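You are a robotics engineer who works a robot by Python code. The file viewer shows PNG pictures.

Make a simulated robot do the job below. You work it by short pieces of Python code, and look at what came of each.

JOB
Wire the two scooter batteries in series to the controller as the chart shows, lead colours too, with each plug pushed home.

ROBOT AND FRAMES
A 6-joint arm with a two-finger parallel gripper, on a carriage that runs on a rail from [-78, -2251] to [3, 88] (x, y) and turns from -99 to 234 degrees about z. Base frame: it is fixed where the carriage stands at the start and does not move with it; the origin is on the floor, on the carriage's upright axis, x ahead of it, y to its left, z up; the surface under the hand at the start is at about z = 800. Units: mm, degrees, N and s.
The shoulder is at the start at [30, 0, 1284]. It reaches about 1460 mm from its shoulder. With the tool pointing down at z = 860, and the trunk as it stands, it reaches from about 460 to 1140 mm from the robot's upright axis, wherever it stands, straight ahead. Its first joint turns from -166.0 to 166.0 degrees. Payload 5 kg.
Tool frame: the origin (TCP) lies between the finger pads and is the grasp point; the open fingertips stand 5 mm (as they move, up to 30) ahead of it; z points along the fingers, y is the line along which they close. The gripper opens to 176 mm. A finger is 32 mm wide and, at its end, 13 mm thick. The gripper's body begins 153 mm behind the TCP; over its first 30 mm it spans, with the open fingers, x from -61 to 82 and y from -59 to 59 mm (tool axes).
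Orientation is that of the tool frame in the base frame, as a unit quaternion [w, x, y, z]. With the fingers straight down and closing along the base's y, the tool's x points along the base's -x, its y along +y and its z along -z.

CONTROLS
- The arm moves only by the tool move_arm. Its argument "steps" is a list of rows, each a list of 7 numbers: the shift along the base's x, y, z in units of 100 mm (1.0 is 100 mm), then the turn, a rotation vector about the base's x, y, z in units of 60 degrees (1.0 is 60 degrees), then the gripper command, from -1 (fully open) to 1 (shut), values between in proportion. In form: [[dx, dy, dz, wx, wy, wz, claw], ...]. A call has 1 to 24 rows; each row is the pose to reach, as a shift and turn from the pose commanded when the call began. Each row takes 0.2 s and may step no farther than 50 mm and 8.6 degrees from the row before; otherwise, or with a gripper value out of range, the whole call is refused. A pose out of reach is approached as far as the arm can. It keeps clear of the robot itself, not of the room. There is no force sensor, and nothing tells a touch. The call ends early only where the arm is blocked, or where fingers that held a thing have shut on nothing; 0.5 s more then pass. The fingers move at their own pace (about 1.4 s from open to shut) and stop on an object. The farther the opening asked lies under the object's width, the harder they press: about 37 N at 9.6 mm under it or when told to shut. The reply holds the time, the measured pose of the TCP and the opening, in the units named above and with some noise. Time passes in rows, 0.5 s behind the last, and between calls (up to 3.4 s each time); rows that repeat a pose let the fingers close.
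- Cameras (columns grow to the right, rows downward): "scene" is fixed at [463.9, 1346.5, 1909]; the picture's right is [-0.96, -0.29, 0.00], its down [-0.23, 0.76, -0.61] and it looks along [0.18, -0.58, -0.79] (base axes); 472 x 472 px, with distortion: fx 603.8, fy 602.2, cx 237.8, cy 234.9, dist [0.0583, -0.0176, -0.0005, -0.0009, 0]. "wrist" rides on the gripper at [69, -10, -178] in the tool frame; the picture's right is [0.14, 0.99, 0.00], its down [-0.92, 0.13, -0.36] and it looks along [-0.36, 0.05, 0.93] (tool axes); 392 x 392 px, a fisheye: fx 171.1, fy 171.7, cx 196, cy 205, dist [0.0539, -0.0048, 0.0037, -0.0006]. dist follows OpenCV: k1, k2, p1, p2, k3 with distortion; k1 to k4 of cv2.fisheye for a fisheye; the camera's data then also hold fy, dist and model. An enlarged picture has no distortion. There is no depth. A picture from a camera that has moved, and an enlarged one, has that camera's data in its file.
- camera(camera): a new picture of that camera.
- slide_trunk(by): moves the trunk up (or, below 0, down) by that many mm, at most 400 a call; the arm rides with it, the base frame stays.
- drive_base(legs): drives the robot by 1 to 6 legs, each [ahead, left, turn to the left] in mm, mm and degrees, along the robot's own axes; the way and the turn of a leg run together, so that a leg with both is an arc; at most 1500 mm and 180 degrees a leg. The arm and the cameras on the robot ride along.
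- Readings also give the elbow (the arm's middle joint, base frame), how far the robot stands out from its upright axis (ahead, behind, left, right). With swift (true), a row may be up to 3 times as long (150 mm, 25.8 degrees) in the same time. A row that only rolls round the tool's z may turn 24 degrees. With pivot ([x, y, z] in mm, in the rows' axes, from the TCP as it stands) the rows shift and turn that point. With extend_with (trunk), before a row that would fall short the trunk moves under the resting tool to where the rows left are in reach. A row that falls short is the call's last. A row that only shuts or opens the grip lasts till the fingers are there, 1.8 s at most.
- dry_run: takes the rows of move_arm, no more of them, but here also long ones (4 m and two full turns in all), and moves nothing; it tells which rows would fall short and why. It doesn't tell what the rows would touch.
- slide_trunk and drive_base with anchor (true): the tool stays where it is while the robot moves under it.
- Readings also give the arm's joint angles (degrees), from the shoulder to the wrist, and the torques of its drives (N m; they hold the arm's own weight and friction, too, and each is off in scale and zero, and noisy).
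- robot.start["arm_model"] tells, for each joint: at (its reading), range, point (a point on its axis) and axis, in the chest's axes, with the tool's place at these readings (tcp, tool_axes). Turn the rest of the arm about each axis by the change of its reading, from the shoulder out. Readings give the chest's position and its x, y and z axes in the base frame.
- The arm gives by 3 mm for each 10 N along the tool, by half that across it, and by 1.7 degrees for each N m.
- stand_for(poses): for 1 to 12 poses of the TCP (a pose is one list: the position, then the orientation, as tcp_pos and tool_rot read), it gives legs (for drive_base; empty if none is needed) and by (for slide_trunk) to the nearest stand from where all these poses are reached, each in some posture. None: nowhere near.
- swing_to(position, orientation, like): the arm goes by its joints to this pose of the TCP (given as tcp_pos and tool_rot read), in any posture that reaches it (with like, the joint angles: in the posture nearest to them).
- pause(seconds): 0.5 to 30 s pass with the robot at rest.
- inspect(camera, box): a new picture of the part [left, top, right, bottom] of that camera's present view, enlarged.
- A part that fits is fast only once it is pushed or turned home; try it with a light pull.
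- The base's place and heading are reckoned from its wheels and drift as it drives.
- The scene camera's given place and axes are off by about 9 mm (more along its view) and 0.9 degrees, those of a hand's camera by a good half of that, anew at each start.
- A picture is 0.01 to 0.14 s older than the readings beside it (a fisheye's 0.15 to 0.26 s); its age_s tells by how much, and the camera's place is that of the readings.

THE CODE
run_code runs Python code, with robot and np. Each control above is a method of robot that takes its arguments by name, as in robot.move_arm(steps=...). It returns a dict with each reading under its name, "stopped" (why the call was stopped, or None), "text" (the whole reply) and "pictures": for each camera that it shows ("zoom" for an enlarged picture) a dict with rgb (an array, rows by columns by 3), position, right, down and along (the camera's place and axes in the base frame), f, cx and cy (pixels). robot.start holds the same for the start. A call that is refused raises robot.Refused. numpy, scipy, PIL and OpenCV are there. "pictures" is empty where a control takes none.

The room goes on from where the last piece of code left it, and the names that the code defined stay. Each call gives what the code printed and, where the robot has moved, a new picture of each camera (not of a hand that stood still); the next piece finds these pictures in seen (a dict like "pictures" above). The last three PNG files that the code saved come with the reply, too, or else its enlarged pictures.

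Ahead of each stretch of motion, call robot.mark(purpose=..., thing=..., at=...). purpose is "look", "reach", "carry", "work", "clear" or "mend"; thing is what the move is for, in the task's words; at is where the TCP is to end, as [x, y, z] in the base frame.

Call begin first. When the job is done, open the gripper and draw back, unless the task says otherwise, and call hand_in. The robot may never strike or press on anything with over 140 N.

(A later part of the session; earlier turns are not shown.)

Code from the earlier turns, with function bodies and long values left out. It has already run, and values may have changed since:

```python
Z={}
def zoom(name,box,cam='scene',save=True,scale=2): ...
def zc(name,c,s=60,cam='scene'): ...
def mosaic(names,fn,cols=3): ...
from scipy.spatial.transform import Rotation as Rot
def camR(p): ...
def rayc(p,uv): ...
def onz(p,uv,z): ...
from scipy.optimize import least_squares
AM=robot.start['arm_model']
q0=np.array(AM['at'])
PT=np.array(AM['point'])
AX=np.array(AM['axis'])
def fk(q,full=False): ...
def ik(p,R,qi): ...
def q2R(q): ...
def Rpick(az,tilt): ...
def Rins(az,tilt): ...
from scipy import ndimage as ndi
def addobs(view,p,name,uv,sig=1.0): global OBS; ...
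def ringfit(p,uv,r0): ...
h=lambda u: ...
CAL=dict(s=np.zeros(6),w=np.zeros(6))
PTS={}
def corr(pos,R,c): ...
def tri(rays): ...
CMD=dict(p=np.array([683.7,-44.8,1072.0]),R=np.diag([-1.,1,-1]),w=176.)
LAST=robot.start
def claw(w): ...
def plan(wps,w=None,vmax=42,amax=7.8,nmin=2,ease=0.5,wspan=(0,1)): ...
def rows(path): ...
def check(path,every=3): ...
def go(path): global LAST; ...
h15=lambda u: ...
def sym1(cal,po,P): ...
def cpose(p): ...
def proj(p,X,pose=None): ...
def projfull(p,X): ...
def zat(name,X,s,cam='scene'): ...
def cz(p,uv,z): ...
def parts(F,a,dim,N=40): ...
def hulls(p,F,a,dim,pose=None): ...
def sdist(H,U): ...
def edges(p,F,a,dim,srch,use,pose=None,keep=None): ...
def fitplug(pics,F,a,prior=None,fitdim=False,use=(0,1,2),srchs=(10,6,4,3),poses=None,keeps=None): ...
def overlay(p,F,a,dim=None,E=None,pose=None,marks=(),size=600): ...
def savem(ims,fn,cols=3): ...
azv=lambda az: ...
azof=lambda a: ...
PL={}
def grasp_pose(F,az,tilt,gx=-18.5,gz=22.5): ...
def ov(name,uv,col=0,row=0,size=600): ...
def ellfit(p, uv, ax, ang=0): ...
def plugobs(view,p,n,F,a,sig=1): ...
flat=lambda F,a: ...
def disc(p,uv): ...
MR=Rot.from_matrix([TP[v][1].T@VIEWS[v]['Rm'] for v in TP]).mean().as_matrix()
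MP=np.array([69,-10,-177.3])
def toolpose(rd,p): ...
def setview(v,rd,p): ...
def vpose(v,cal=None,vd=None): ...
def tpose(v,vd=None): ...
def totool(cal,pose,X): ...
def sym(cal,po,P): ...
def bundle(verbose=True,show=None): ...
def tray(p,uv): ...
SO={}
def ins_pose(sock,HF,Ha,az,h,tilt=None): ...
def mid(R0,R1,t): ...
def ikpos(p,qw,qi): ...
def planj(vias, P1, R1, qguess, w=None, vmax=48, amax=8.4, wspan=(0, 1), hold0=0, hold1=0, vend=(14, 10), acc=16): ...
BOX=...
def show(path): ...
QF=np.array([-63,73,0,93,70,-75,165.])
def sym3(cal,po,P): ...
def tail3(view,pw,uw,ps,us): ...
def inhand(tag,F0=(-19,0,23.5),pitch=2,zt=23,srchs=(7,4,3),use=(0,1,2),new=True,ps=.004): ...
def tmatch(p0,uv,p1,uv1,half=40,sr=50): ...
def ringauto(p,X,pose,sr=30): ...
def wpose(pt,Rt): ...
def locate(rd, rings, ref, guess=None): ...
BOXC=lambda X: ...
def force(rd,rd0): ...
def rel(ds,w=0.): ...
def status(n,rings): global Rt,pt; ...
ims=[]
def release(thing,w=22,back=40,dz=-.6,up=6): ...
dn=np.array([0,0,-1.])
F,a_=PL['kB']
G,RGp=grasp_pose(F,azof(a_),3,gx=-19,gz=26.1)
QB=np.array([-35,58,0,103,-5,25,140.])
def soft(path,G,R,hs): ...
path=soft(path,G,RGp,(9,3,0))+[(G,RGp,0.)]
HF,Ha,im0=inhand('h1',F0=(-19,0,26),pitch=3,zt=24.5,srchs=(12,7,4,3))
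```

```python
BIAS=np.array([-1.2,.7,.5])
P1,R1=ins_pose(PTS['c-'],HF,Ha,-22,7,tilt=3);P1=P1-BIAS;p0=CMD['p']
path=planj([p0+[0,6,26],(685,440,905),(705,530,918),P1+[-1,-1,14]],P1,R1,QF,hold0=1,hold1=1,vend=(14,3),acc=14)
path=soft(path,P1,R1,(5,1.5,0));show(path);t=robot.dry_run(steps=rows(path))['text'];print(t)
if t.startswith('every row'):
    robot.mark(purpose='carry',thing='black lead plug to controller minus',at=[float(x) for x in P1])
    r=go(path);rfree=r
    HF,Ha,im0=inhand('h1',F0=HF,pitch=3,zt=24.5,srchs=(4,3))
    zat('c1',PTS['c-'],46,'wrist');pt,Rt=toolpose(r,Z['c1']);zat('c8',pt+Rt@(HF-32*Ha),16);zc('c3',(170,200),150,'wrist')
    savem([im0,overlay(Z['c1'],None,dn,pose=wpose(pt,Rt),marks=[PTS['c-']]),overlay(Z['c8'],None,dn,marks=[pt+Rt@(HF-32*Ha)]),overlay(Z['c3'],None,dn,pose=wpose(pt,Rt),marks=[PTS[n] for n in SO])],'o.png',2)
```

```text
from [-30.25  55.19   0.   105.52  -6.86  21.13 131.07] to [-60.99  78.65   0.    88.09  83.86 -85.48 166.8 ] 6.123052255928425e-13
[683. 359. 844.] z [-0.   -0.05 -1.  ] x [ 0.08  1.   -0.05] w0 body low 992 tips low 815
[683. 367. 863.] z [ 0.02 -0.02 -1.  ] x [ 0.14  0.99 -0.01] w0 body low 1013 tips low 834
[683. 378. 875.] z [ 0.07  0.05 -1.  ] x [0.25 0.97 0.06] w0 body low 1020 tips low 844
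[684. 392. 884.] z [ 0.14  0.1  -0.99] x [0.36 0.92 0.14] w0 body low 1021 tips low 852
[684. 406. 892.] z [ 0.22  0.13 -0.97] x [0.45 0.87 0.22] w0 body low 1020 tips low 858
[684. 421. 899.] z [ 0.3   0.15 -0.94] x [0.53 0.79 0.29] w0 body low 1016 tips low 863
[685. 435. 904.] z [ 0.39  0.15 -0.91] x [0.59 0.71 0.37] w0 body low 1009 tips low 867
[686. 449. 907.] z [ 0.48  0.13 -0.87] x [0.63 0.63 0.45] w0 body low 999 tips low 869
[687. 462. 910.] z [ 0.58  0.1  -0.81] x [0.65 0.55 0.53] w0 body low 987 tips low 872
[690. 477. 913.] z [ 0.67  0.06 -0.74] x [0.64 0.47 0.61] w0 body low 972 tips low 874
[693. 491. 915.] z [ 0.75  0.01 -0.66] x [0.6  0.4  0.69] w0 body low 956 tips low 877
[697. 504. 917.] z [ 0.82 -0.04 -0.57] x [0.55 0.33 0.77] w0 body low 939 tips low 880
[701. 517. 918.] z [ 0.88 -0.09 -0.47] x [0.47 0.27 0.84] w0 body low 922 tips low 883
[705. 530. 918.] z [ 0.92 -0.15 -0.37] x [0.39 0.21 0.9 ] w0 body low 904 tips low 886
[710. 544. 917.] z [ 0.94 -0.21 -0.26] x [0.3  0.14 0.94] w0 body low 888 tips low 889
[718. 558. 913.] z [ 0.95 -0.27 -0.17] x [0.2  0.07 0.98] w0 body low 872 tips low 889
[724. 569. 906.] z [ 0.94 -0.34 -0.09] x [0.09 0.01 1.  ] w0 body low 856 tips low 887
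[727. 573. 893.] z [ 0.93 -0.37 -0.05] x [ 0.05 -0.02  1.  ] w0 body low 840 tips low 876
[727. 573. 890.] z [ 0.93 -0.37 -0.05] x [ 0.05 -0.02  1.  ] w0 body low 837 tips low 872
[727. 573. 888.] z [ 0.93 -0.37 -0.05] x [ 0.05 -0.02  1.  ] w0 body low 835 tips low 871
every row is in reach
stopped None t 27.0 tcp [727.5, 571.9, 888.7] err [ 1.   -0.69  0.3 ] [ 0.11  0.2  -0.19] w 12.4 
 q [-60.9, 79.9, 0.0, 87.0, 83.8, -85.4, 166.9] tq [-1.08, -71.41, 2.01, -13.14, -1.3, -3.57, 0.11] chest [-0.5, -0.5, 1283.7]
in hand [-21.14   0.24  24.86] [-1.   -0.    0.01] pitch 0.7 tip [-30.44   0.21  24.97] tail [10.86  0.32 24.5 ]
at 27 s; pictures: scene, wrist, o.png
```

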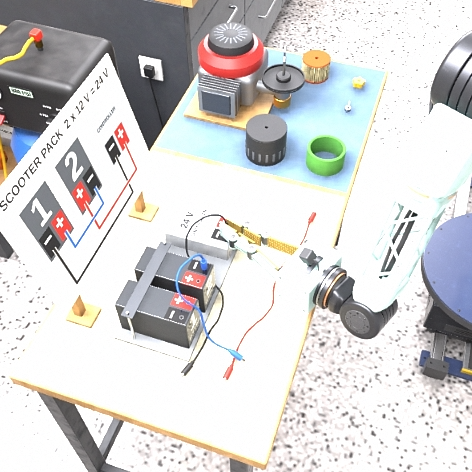

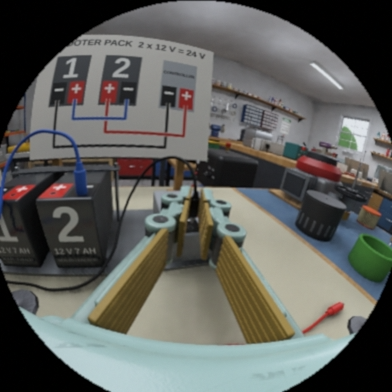

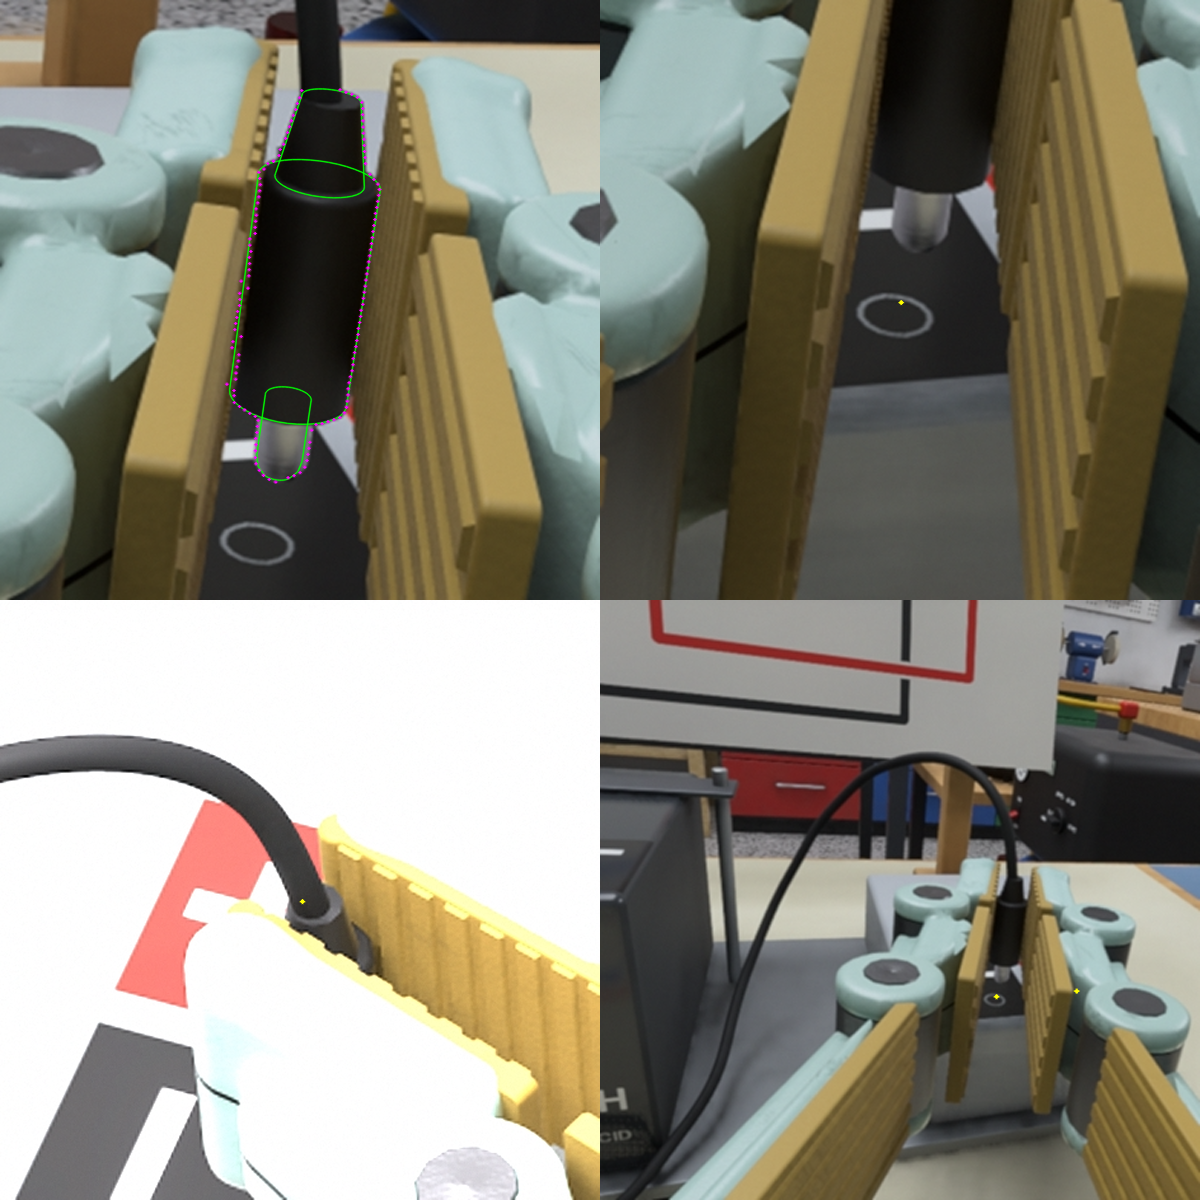

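```python
KN=np.array([totool(CAL,vpose('W3'),PTS[n]) for n in ['3d+','3d-','3p+','3p-']])
def discauto(p,X,Rt,sr=22):
    t=np.linspace(0,2*np.pi,40,endpoint=False);C=np.c_[0*t,np.cos(t),np.sin(t)]@Rt.T;g=ndi.gaussian_filter(p['rgb'].astype(float)[...,1],.8)
    U=[proj(p,X+C*r_) for r_ in(5.3,4.4)];d=np.array([(i,j) for i in range(-sr,sr+1) for j in range(-sr,sr+1)],float)
    def sc(d):
        v=[ndi.map_coordinates(g,[(u[None,:,1]+d[:,None,1]),(u[None,:,0]+d[:,None,0])],order=1) for u in U];return np.clip(v[0]-v[1],-10,60).mean(1)
    s=sc(d);b=d[s.argmax()];d=b+np.array([(i,j) for i in np.arange(-1.5,1.51,.1) for j in np.arange(-1.5,1.51,.1)]);s=sc(d)
    return proj(p,X)[0]+d[s.argmax()],s.max()
def locate2(rd,rings):
    ps=[zat('r'+n,PTS[n],46,'wrist') for n in rings]+[zc('v',(190,222),40,'wrist')];g,R0=toolpose(rd,ps[0]);ob=[];kb=[]
    for n,p in zip(rings,ps):
        uv,s=ringauto(p,PTS[n],wpose(g,R0));print(n,'score %.0f'%s,uv-proj(p,PTS[n],wpose(g,R0))[0])
        if s>20: ob.append((p,PTS[n],uv))
    q=zat('kn',g+R0@KN.mean(0),50)
    for K in KN:
        uv,s=discauto(q,g+R0@K,R0);print(' disc %.0f'%s,uv-proj(q,g+R0@K)[0],end='')
        if s>18: kb.append((K,uv))
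    def f(x):
        pt=g+x[:3];Rt=Rot.from_rotvec(x[3:],degrees=True).as_matrix()@R0
        return np.r_[np.ravel([(proj(p,X,wpose(pt,Rt))[0]-uv)/1. for p,X,uv in ob]),np.ravel([(proj(q,pt+Rt@K)[0]-uv)/1.3 for K,uv in kb]),x[:3]/2,x[3:]/.2]
    s=least_squares(f,np.zeros(6),loss='soft_l1');print('\nres',s.fun);pt=g+s.x[:3];Rt=Rot.from_rotvec(s.x[3:],degrees=True).as_matrix()@R0
    print('vs reading',pt-g,'vs cmd',pt-CMD['p']);return pt,Rt
def tail4(uw,us):
    ow,Rw=wpose(pt,Rt);os_,Rs=vpose('S');rays=[(ow,Rw@rayc(Z['h1'],uw)),(os_,Rs@rayc(Z['c8'],us))];X=tri(rays)
    print('miss %.2f'%np.linalg.norm(np.cross(X-rays[0][0],rays[0][1])));return Rt.T@(X-pt)
TPOSE=corr(MP,MR,CAL['w'])
pt,Rt=locate2(r,['c-'])
T=tail4(proj(Z['h1'],HF-32*Ha,TPOSE)[0],ov('c8',(311,906-600)));print('tail',T)
HF,Ha,im0=inhand('h1',F0=HF,pitch=3,zt=T[2],srchs=(4,3),new=False,ps=.002)
print('tip-sock',pt+Rt@(HF+9.3*Ha)-PTS['c-'],'axis',Rt@Ha*57.3)
savem([overlay(Z['kn'],None,dn,marks=pt+KN@Rt.T),overlay(Z['c8'],pt+Rt@HF,Rt@Ha),overlay(Z['v'],pt+Rt@HF,Rt@Ha,pose=wpose(pt,Rt),marks=[PTS['c-']])],'o.png')
```

```text
c- score 48 [-4.1  8.3]
 disc 25 [ 3.6 -0.8] disc 25 [-1.6  0.8] disc 21 [1.9 1.6] disc 22 [2.7 1.4]
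res [ 0.77 -0.65 -0.7  -0.38  2.75 -0.89  0.44 -0.79 -0.81  0.14 -0.36  0.22  0.78 -3.36 -1.24 -1.08]
vs reading [-0.72  0.43  1.55] vs cmd [-0.65 -0.23  1.18]
miss 0.45
tail [10.9  -0.08 23.44]
in hand [-21.07   0.07  25.05] [-1.   -0.01  0.05] pitch 2.9 tip [-30.36  -0.01  25.51] tail [10.89  0.34 23.43]
tip-sock [-0.32 -0.65  8.2 ] axis [  0.21  -0.12 -57.3 ]
at 27 s; pictures: o.png
```

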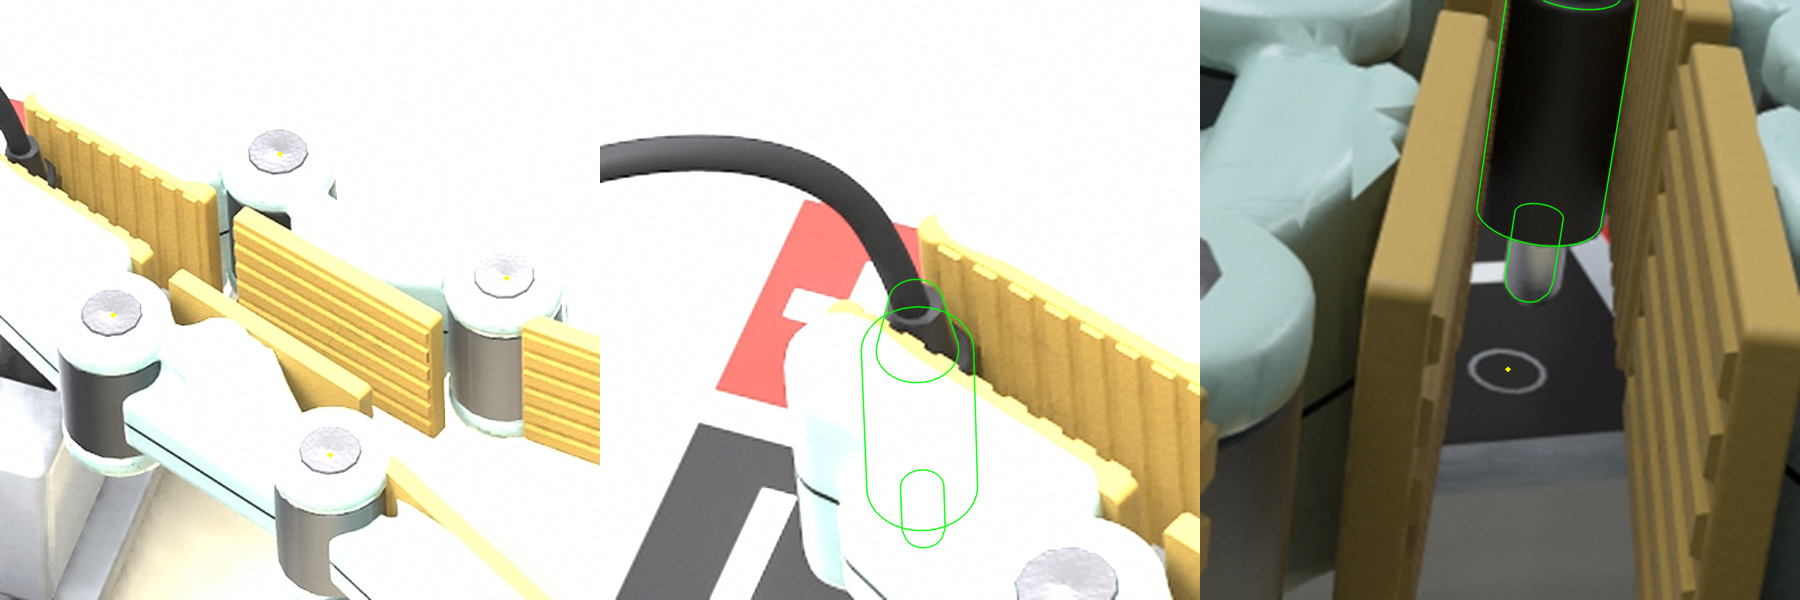

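```python
def press(n,thing,over=5.5):
    e=pt+Rt@(HF+9.3*Ha)-PTS[n];D=e[2]+9.3+over;k=int(np.ceil(D/3.2))
    robot.mark(purpose='work',thing=thing,at=[float(x) for x in CMD['p']-e-[0,0,9.3]])
    return go(rel([(-e[0],-e[1],-D*(i+1)/k) for i in range(k)]))
def status2(n,rings,fn='o.png'):
    global pt,Rt
    pt,Rt=locate2(LAST,rings);e=pt+Rt@(HF+9.3*Ha)-PTS[n];print('tip-sock',e,'axis',Rt@Ha*57.3,'force',force(LAST,rfree))
    zat('tl',PTS[n]+[0,0,25],16);v=dict(Z['v']);v['rgb']=(255*(v['rgb']/255.)**.55).astype(np.uint8)
    savem([overlay(Z['v'],pt+Rt@HF,Rt@Ha,pose=wpose(pt,Rt),marks=[PTS[n]]),overlay(v,None,dn),overlay(Z['tl'],PTS[n],dn)],fn);return e
def pull(d=7.8): return go(rel([(0,0,d*.42),(0,0,d*.76),(0,0,d)]))
r=press('c-','black plug into controller minus');e=status2('c-',[],'o1.png')
if e[2]<-8:
    r=pull();e=status2('c-',[])
```

```text
stopped None t 28.7 tcp [727.2, 572.3, 870.9] err [ 0.37 -0.94  5.51] [-0.21 -0.65 -0.02] w 12.4 
 q [-60.9, 81.8, 0.0, 85.1, 83.6, -86.1, 167.1] tq [-1.3, -59.4, 3.91, -8.91, -0.76, 1.95, 0.05] chest [-0.3, 0.1, 1284.0]
 disc 26 [5.3 0.3] disc 26 [5.4 1. ] disc 21 [4.  2.4] disc 22 [4.1 2. ]
res [-0.36  0.79 -0.57  0.15  0.53 -0.52  0.3  -0.32 -0.54 -0.1  -0.12 -0.17 -0.26 -0.48]
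vs reading [-1.08 -0.2  -0.24] vs cmd [-0.74 -0.66  5.36]
tip-sock [  0.24  -0.14 -10.48] axis [  0.77   0.28 -57.29] force [-0.45 -1.19 15.57]
stopped None t 29.5 tcp [727.5, 572.2, 871.3] err [ 0.67 -1.04 -1.89] [-0.03  0.31 -0.01] w 12.4 
 q [-60.9, 81.2, 0.0, 85.7, 83.8, -85.3, 166.9] tq [-2.96, -76.76, 3.58, -14.48, -2.29, -5.6, 0.02] chest [0.6, -0.2, 1283.8]
 disc 25 [3.3 0. ] disc 25 [2.9 0.9] disc 21 [2. 2.] disc 22 [3.5 0.9]
res [-0.28  0.67  0.03 -0.05  0.72 -0.74 -0.43  0.08 -0.33 -0.05 -0.09 -0.06 -0.2  -0.1 ]
vs reading [-0.66 -0.11 -0.18] vs cmd [-0.3  -0.73 -1.96]
tip-sock [  0.17  -0.07 -10.4 ] axis [ -0.2    0.47 -57.3 ] force [ 1.23 -1.71 -6.29]
at 30 s; pictures: scene, wrist, o1.png, o.png
```

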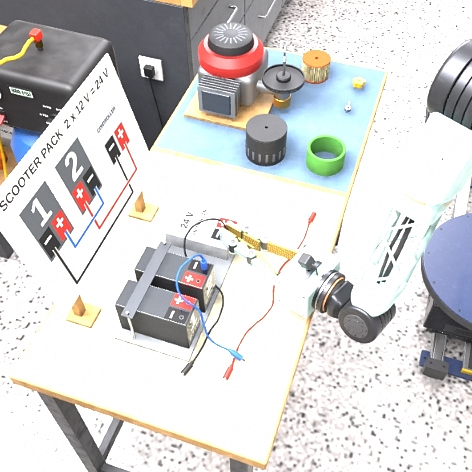

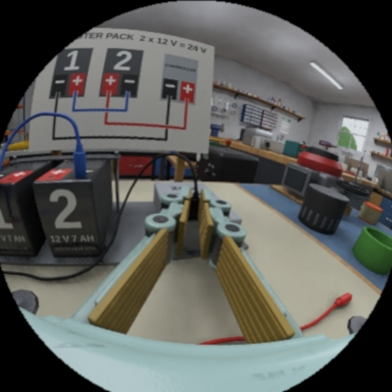

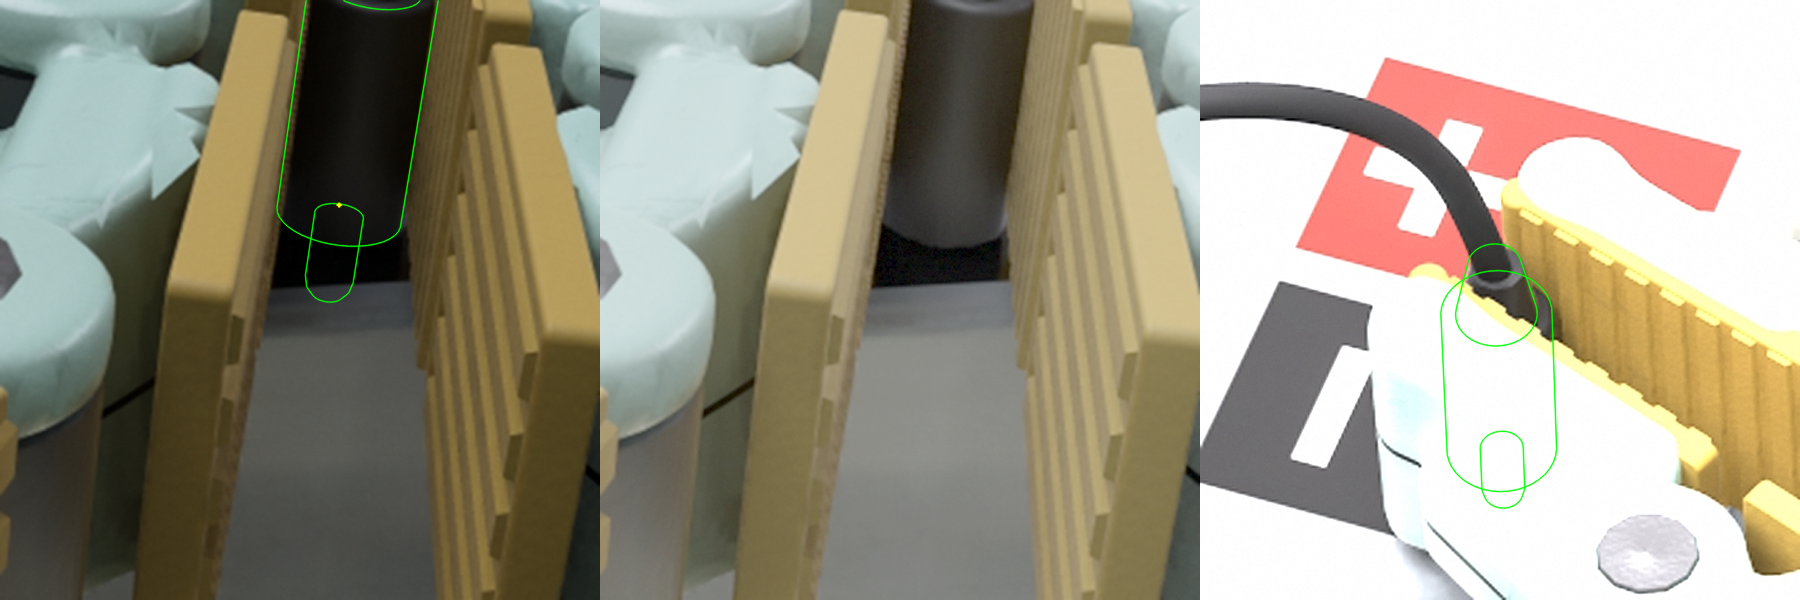

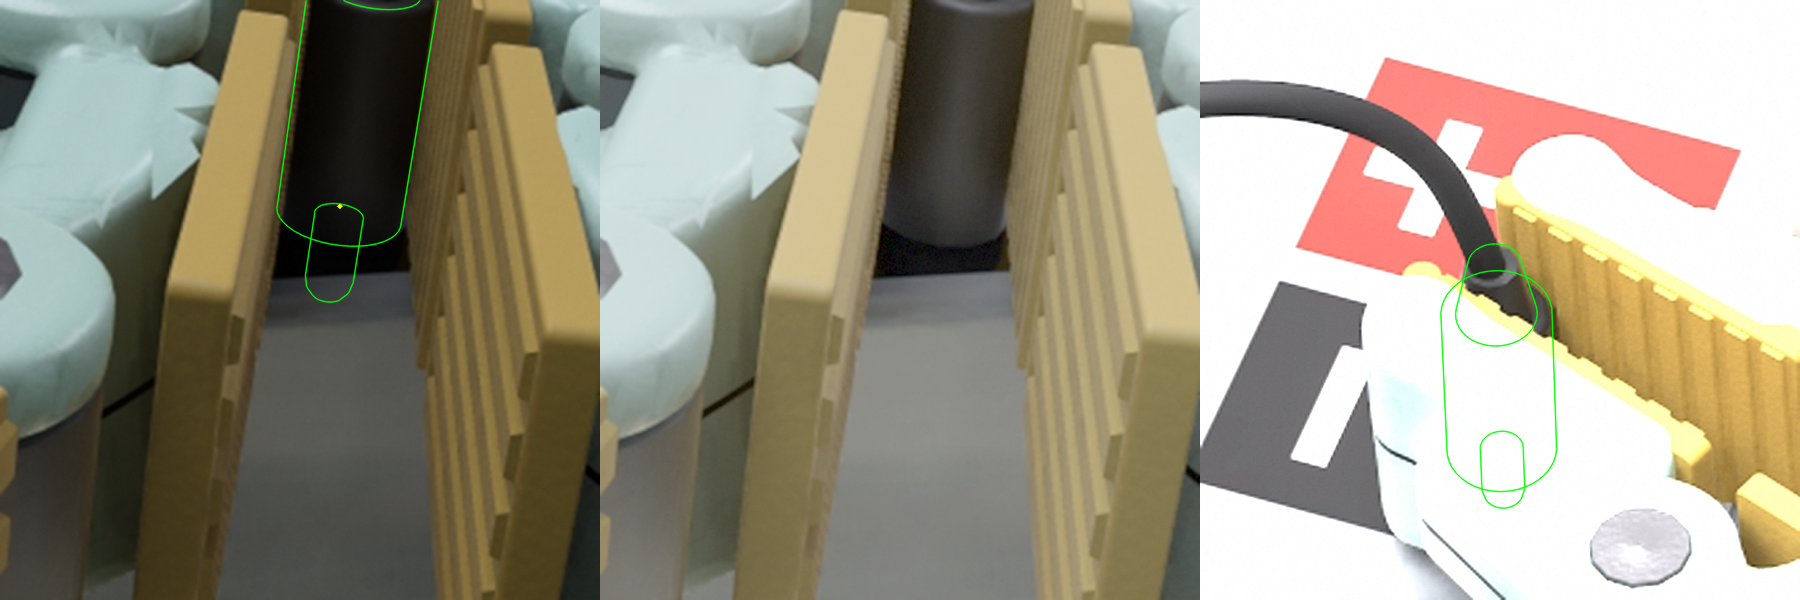

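```python
def release(thing,w=20,back=36,dz=-2,up=6):
    z=CMD['R'][:,2];o=np.array([0,0,dz]);e=o-z*back+[0,0,up]
    robot.mark(purpose='clear',thing=thing,at=[float(x) for x in CMD['p']+e])
    return go(rel([o],0.)+rel([o,o-z*6,o-z*18+[0,0,up/3],e],w))
def seated(n,fn='o.png'):
    zat('t',PTS[n]+[0,0,16],30);zat('t2',PTS[n]+[0,0,14],40,'wrist');v=dict(Z['t2']);v['rgb']=(255*(v['rgb']/255.)**.6).astype(np.uint8)
    savem([overlay(Z['t'],PTS[n],dn),overlay(Z['t'],None,dn),overlay(v,None,dn)],fn)
r=release('black lead plug');seated('c-')
for dz in (99,0,-100,-170,-245):
  for az in (-20,-15,-10,-5):
    P1,R1=ins_pose(PTS['c+'],HF,Ha,az,-15,tilt=3);q=ik(P1-[0,0,dz],R1,QF)[0];print(dz,az,q,fk(q,True)[2][3]+[0,0,dz])
for dy in (-100,-200):
  for az in (-10,-5,0):
    P1,R1=ins_pose(PTS['c+'],HF,Ha,az,-15,tilt=3);q=ik(P1-[0,dy,0],R1,QF)[0];print('dy',dy,az,q)
F,a_=PL['rB'];zat('t',F-12*a_,30);zat('t2',F-12*a_,40,'wrist');zat('t3',CMD['p'],36);savem([overlay(Z['t'],F,a_),overlay(Z['t2'],F,a_),overlay(Z['t3'],None,dn,marks=[CMD['p']+CMD['R']@[x,-10-y,28-z] for x,y,z in [(14,0,0),(14,10,5),(14,10,15),(0,13,0),(0,13,10),(0,13,20),(0,13,30)]])],'o1.png')
```

```text
stopped None t 31.3 tcp [693.4, 587.3, 879.2] err [-0.1   0.59  0.12] [ 0.15 -0.06 -0.1 ] w 19.4 
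 q [-63.5, 80.6, 0.0, 86.7, 86.3, -86.1, 167.5] tq [-2.15, -71.54, 2.48, -10.97, -1.48, -3.67, 0.29] chest [0.6, -0.4, 1284.0]
99 -20 [-59.68  89.41   0.    83.07  80.15 -85.68 172.58] [ 358.61  560.04 1344.36]
99 -15 [-59.13  88.88   0.    87.39  74.35 -85.99 176.4 ] [ 364.09  557.18 1350.35]
99 -10 [-58.33  88.54   0.    91.35  68.33 -86.96 179.9 ] [ 372.    552.59 1354.19]
99 -5 [-57.24  88.37   0.    94.96  62.12 -88.56 182.95] [ 382.53  546.05 1356.1 ]
0 -20 [-59.68  80.72   0.    91.55  80.17 -85.65 172.38] [ 357.77  558.6  1343.97]
0 -15 [-59.13  80.2    0.    95.75  74.37 -85.9  176.1 ] [ 362.77  554.97 1349.93]
0 -10 [-58.33  79.85   0.    99.66  68.35 -86.82 179.54] [ 370.34  549.89 1353.87]
0 -5 [-57.24  79.66   0.   103.25  62.13 -88.36 182.58] [ 380.65  543.13 1355.96]
-100 -20 [-59.68  72.16   0.    98.09  80.32 -85.3  170.38] [ 349.59  544.61 1339.87]
-100 -15 [-59.13  71.54   0.   102.27  74.53 -85.33 174.03] [ 353.87  540.08 1346.69]
-100 -10 [-58.33  71.09   0.   106.19  68.48 -86.   177.46] [ 360.77  534.38 1351.61]
-100 -5 [-57.24  70.8    0.   109.82  62.21 -87.29 180.55] [ 370.45  527.28 1354.74]
-170 -20 [-59.68  66.25   0.   101.54  80.53 -84.89 167.94] [ 339.77  527.83 1334.13]
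-170 -15 [-59.13  65.51   0.   105.74  74.75 -84.65 171.55] [ 343.31  522.4  1341.96]
-170 -10 [-58.33  64.94   0.   109.68  68.68 -85.03 174.98] [ 349.43  516.   1347.99]
-170 -5 [-57.24  64.54   0.   113.35  62.35 -86.02 178.13] [ 358.32  508.42 1352.3 ]
-245 -20 [-59.68  60.01   0.   104.23  80.86 -84.32 164.43] [ 325.85  504.02 1324.4 ]
-245 -15 [-59.13  59.11   0.   108.45  75.11 -83.69 167.96] [ 328.3   497.29 1333.54]
-245 -10 [-58.33  58.37   0.   112.42  69.03 -83.65 171.39] [ 333.25  489.77 1341.02]
-245 -5 [-57.24  57.79   0.   116.13  62.65 -84.19 174.59] [ 340.86  481.3  1346.87]
dy -100 -10 [-62.17  81.34   0.    87.61  73.03 -83.69 169.42]
dy -100 -5 [-61.35  80.68   0.    91.83  66.89 -84.03 173.11]
dy -100 0 [-60.27  80.2    0.    95.68  60.52 -84.97 176.41]
dy -200 -10 [-65.24  84.51   0.    72.92  77.45 -81.61 157.97]
dy -200 -5 [-64.61  83.26   0.    78.11  71.51 -80.75 162.33]
dy -200 0 [-63.76  82.25   0.    82.77  65.25 -80.52 166.41]
at 31 s; pictures: scene, wrist, o.png, o1.png
```

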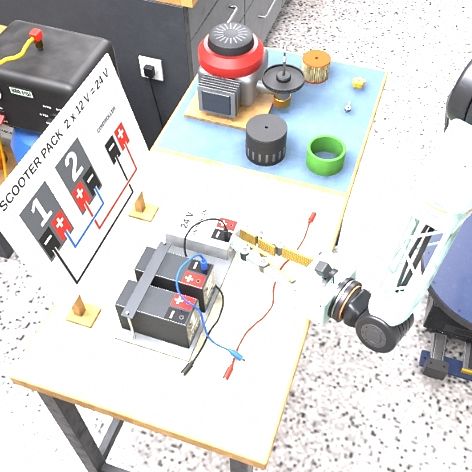

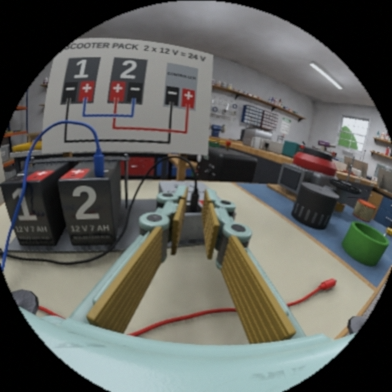

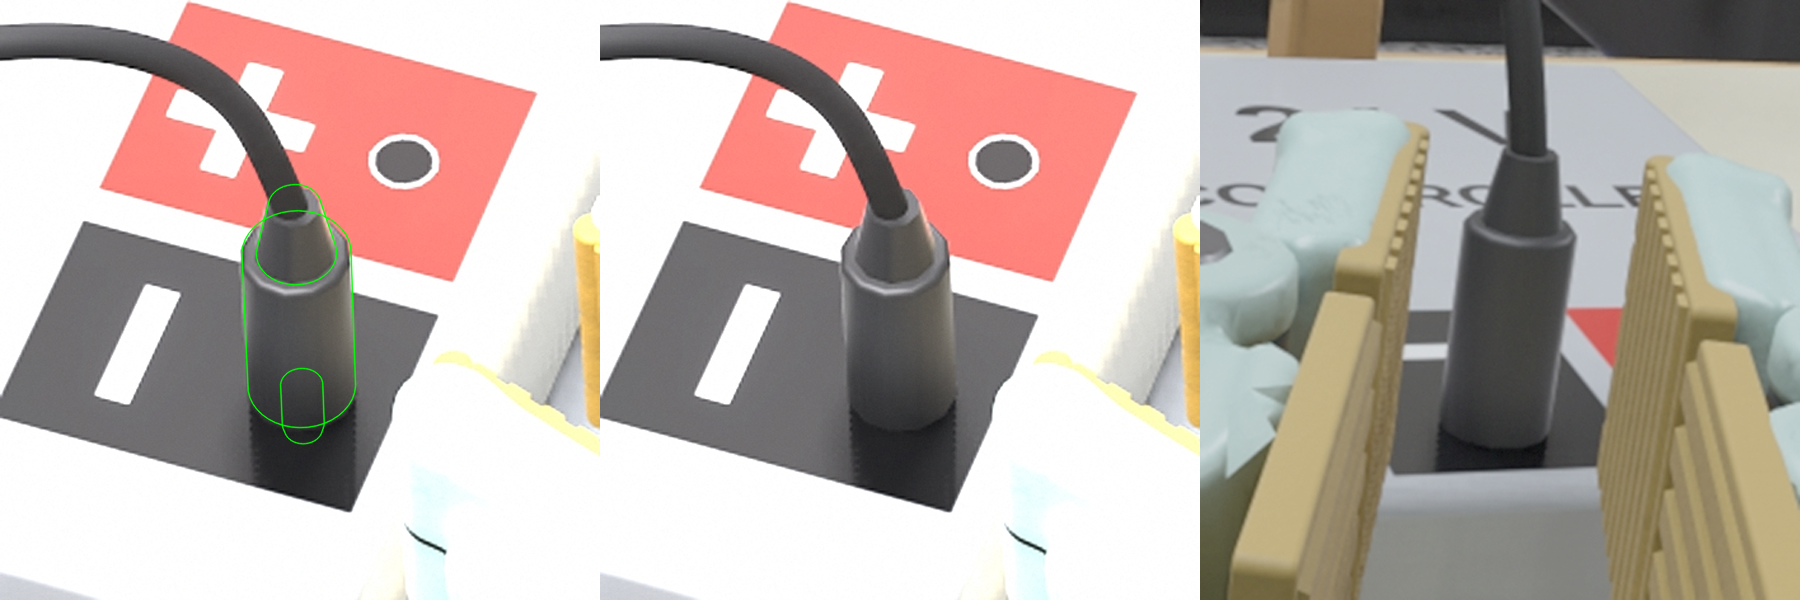

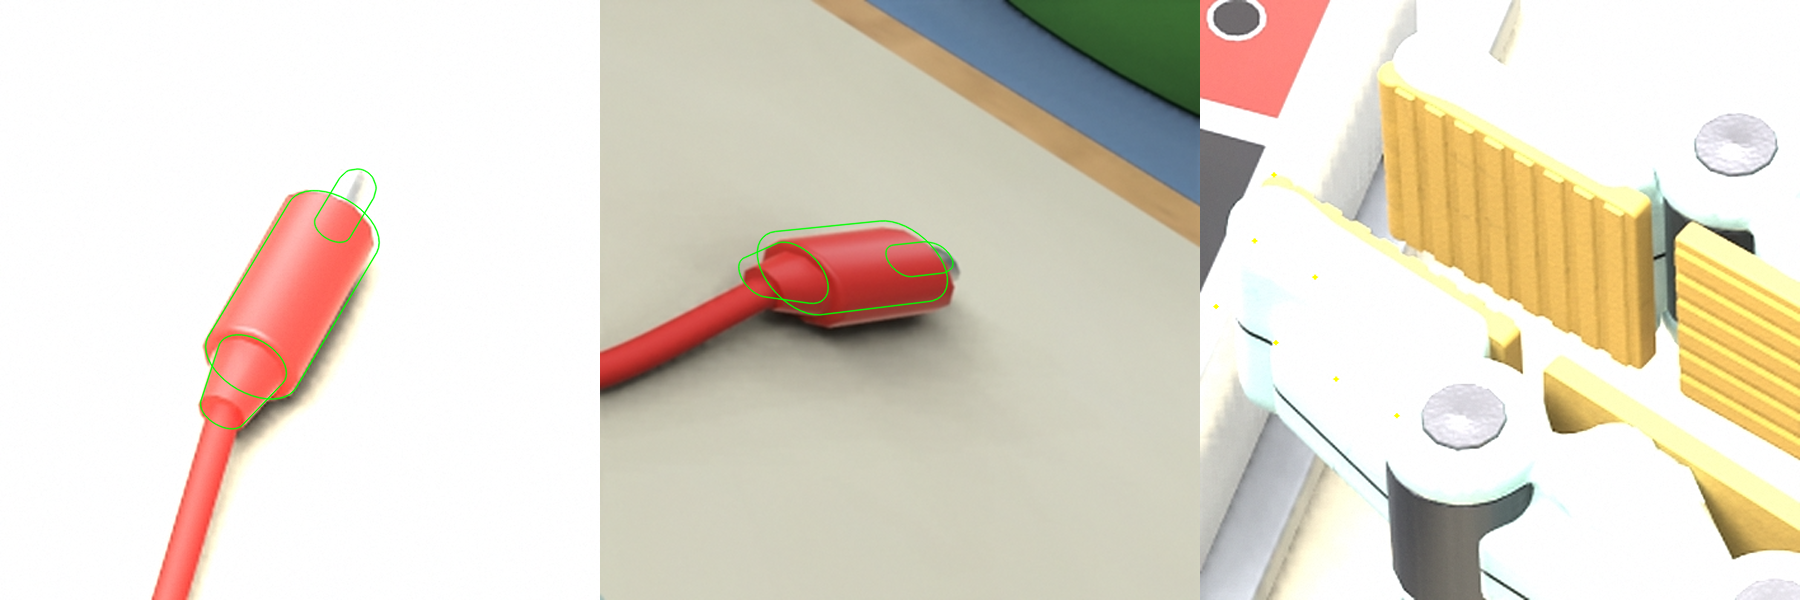

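```python
pt,Rt=toolpose(r,Z['t2']);o,Rs=vpose('S')
def ontool(p,uv,x):
    d=Rt.T@Rs@rayc(p,uv);oo=Rt.T@(o-pt);return oo+d*(x-oo[0])/d[0]
k1=ontool(Z['t3'],ov('t3',(1464,415),2),16.4);k2=ontool(Z['t3'],ov('t3',(1736,144),2),16.4);print(k1,k2);off=np.array([0,(k1[1]+k2[1])/2,(k1[2]+k2[2])/2+17.6]);
prof=np.array([ontool(Z['t3'],ov('t3',uv,2),0)-off for uv in [(1240,322),(1272,343),(1278,392),(1330,445),(1390,502)]]);print(prof)
prof[:,1]+=(19.4-12.3)/2;prof[:,2]-=.5
from itertools import product
for az in (-22,-20.5,-18,-15,-10):
    P1,R1=ins_pose(PTS['c+'],HF,Ha,az,-9.3,tilt=3);N=R1.T@(PTS['c-']+[0,0,20]-P1);L=np.vstack([np.linspace(prof[i],prof[i+1],30) for i in range(len(prof)-1)])
    print(az,N,'gap',np.linalg.norm((L-N)[:,1:],axis=1).min()-6,ik(P1,R1,QF)[0])
```

```text
[ 16.4  -27.86 -17.84] [ 16.4   27.85 -17.79]
[[  0.   -23.39  23.82]
 [  0.   -23.6   18.3 ]
 [  0.   -29.38  12.53]
 [  0.   -32.09   1.71]
 [  0.   -34.65 -10.22]]
-22 [ -1.66 -31.97  12.37] gap 0.035500662645007175 [-59.83  80.49   0.    90.22  82.41 -85.72 170.78]
-20.5 [ -1.62 -32.27  13.21] gap 0.5236517390960955 [-59.72  80.29   0.    91.54  80.74 -85.65 171.93]
-18 [ -1.55 -32.71  14.62] gap 1.342199320221952 [-59.49  80.     0.    93.69  77.89 -85.65 173.82]
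-15 [ -1.46 -33.15  16.34] gap 2.491582330466306 [-59.13  79.7    0.    96.18  74.38 -85.88 176.02]
-10 [ -1.3  -33.69  19.26] gap 4.672832139739674 [-58.33  79.35   0.   100.08  68.36 -86.79 179.47]
at 31 s; pictures: none, as the robot has not moved
```

```python
CHR=np.eye(3);CH=np.array([0.2,-0.8,1283.7])
def fk(q,full=False):
    R=np.eye(3);t=np.zeros(3);pts=[]
    for i in range(7):
        pts.append(CHR@(R@PT[i]+t)+CH)
        if i==2: continue
        Ri=Rot.from_rotvec(AX[i]/np.linalg.norm(AX[i])*np.radians(q[i]-q0[i])).as_matrix()
        t=R@(PT[i]-Ri@PT[i])+t;R=R@Ri
    p=CHR@(R@np.array(AM['tcp'])+t)+CH;Rt=CHR@R@np.array(AM['tool_axes']).T
    return (p,Rt,pts) if full else (p,Rt)
def drive(dy):
    global LAST,CH,CHR
    r=robot.drive_base(legs=[[dy*81/2339,dy,0]]);LAST=r;print(r['text'])
    C2=np.array(r['chest position']);A=np.array(r['chest axes']).T;R2=Rot.from_matrix(A).as_matrix();dR=R2@CHR.T
    CMD['p']=dR@(CMD['p']-CH)+C2;CMD['R']=dR@CMD['R'];CH=C2;CHR=R2
    print('err',np.array(r['tcp_pos'])-CMD['p'],Rot.from_matrix(q2R(r['tool_rot'])@CMD['R'].T).as_rotvec(degrees=True),fk(np.array(r['joint angles']))[0]);return r
F,a_=PL['rB'];G,RGp=grasp_pose(F,azof(a_),3,gx=-19.5,gz=26.1)
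robot.mark(purpose='reach',thing='red lead plug',at=[float(x) for x in G])
r=drive(-150)
zat('t2',F-12*a_,60,'wrist');pt,Rt=toolpose(r,Z['t2']);KN20=KN+np.array([[0,4.4,.4],[0,-4.4,.4]]*2)
zat('kn',pt+Rt@KN.mean(0),50);zat('t',PTS['c+'],50,'wrist')
savem([overlay(Z['t2'],F,a_),overlay(Z['kn'],None,dn,marks=pt+KN20@Rt.T),overlay(Z['t'],PTS['c-'],dn,marks=[PTS['c+']])],'o.png')
```

```text
t: 32.8
tcp_pos: [689.2, 437.6, 878.8]
tool_rot: [0.13, 0.711, -0.138, 0.677]
width: 19.4
joint angles: [-63.5, 80.6, 0.0, 86.8, 86.2, -86.1, 167.4]
joint torques: [-1.08, -69.71, 3.04, -10.07, -1.35, -3.35, 0.01]
elbow: [314.8, 430.5, 1349.0]
trunk travel left (down, up): [-251.0, 99.0]
robot x, y, heading: [-6.2, -149.7, -0.0]
stands out: [729.0, 247.0, 776.0, 2336.0]
chest position: [-5.2, -150.1, 1284.1]
chest axes: [[1.0, -0.0001, 0.0], [0.0001, 1.0, 0.0], [0.0, 0.0, 1.0]]
err [ 1.05  0.26 -0.68] [ 0.04 -0.2   0.15] [687.88 436.7  879.22]
at 33 s; pictures: scene, wrist, o.png
```

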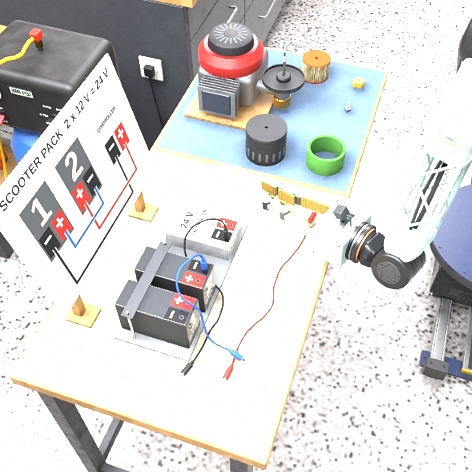

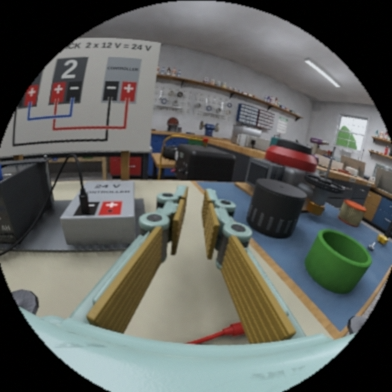

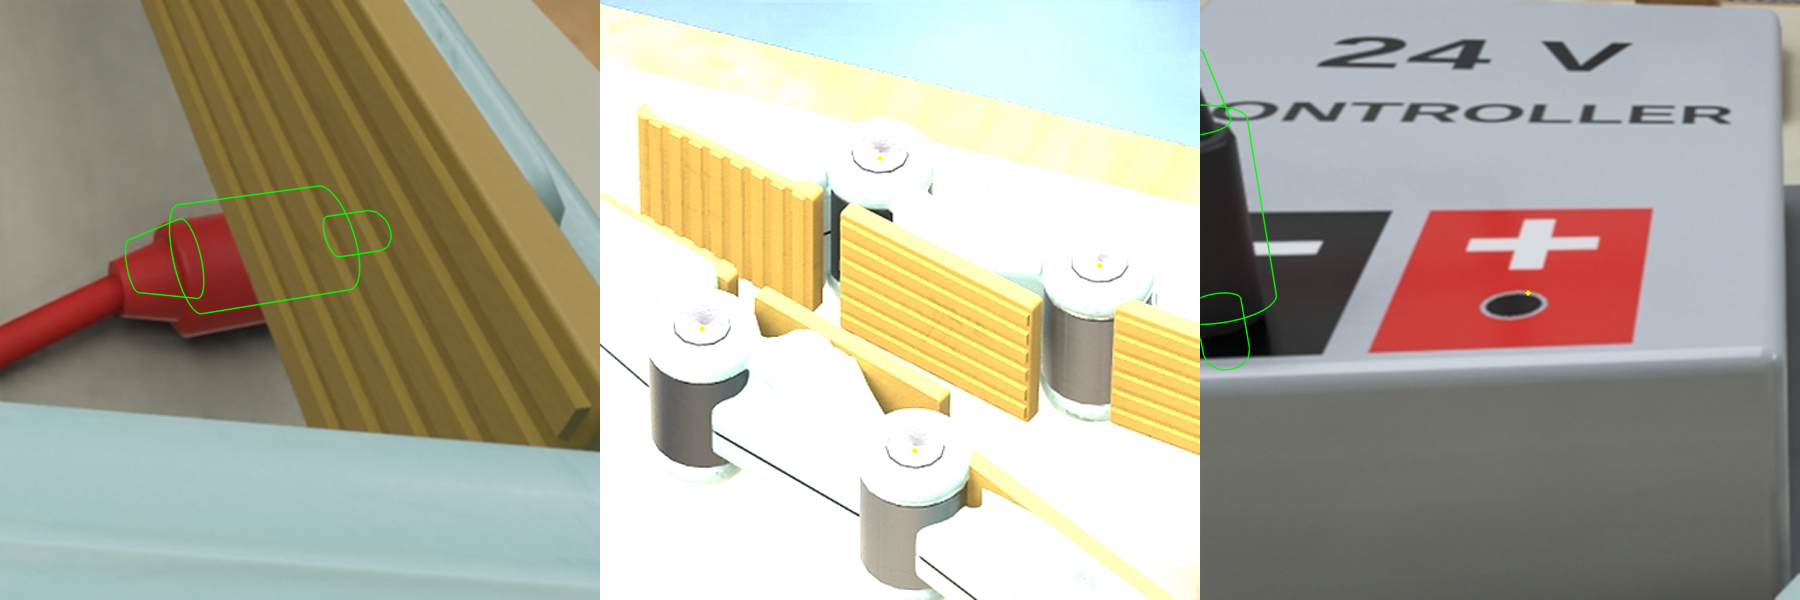

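```python
CMD['p'][2]-=CH[2]-1283.7;CH[2]=1283.7
path=planj([(630,430,893),G+[4,0,42],G+[0,0,16]],G,RGp,QB,w=28,hold1=2,vend=(20,3),acc=14)
path=soft(path,G,RGp,(9,3,0))+[(G,RGp,0.)];show(path);t=robot.dry_run(steps=rows(path))['text'];print(t)
if t.startswith('every row'):
    r=go(path)
    HF,Ha,im0=inhand('h1',F0=(-19.5,0,26),pitch=3,zt=24,srchs=(14,7,4,3),ps=.002)
    zat('t',G+[0,0,-20],30)
    savem([im0,overlay(Z['h1'],None,dn),overlay(Z['t'],F,a_)],'o.png')
```

```text
from [-63.5   80.6    0.    86.67  86.27 -86.08 167.28] to [-46.29  56.55   0.    96.69  -3.29  29.33 150.42] 1.7572306734657047e-13
[681. 436. 883.] z [ 0.95 -0.29 -0.14] x [0.15 0.03 0.99] w20 body low 840 tips low 861
[674. 436. 886.] z [ 0.95 -0.21 -0.23] x [0.26 0.07 0.96] w21 body low 856 tips low 861
[668. 435. 888.] z [ 0.93 -0.14 -0.34] x [0.36 0.12 0.93] w21 body low 874 tips low 859
[662. 434. 890.] z [ 0.89 -0.07 -0.44] x [0.45 0.17 0.88] w22 body low 894 tips low 858
[656. 433. 891.] z [ 0.84 -0.   -0.55] x [0.53 0.21 0.82] w22 body low 914 tips low 858
[650. 432. 892.] z [ 0.77  0.06 -0.64] x [0.61 0.27 0.75] w23 body low 934 tips low 857
[644. 432. 893.] z [ 0.68  0.12 -0.72] x [0.66 0.33 0.67] w23 body low 954 tips low 857
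[638. 431. 893.] z [ 0.58  0.17 -0.8 ] x [0.7  0.4  0.59] w23 body low 971 tips low 858
[631. 430. 893.] z [ 0.48  0.2  -0.85] x [0.71 0.49 0.51] w24 body low 987 tips low 858
[625. 429. 893.] z [ 0.38  0.22 -0.9 ] x [0.69 0.58 0.43] w24 body low 1000 tips low 859
[618. 428. 891.] z [ 0.28  0.22 -0.93] x [0.65 0.67 0.36] w25 body low 1010 tips low 858
[611. 427. 889.] z [ 0.19  0.2  -0.96] x [0.59 0.76 0.28] w25 body low 1017 tips low 857
[604. 426. 886.] z [ 0.12  0.16 -0.98] x [0.51 0.84 0.2 ] w25 body low 1023 tips low 855
[597. 426. 882.] z [ 0.06  0.1  -0.99] x [0.41 0.9  0.12] w26 body low 1026 tips low 852
[591. 425. 878.] z [ 0.02  0.03 -1.  ] x [0.31 0.95 0.04] w26 body low 1028 tips low 849
[587. 425. 872.] z [-0.01 -0.05 -1.  ] x [ 0.19  0.98 -0.05] w27 body low 1020 tips low 843
[583. 425. 850.] z [-0.01 -0.05 -1.  ] x [ 0.19  0.98 -0.05] w27 body low 998 tips low 821
[583. 425. 839.] z [-0.01 -0.05 -1.  ] x [ 0.19  0.98 -0.05] w28 body low 987 tips low 810
[583. 425. 833.] z [-0.01 -0.05 -1.  ] x [ 0.19  0.98 -0.05] w28 body low 981 tips low 804
[583. 425. 830.] z [-0.01 -0.05 -1.  ] x [ 0.19  0.98 -0.05] w28 body low 978 tips low 801
[583. 425. 830.] z [-0.01 -0.05 -1.  ] x [ 0.19  0.98 -0.05] w0 body low 978 tips low 801
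every row is in reach
stopped None t 39.1 tcp [584.3, 424.9, 828.5] err [ 0.97  0.3  -1.45] [0.16 0.1  0.2 ] w 11.9 
 q [-46.4, 59.8, 0.0, 96.1, -3.2, 26.7, 150.5] tq [-3.35, -67.09, 2.31, -14.84, -0.3, -0.67, 0.19] chest [-4.9, -150.6, 1284.1]
in hand [-20.1    0.04  25.66] [-1.   -0.02  0.05] pitch 3.0 tip [-29.38  -0.1   26.14] tail [11.86  0.53 24.  ]
at 39 s; pictures: scene, wrist, o.png
```

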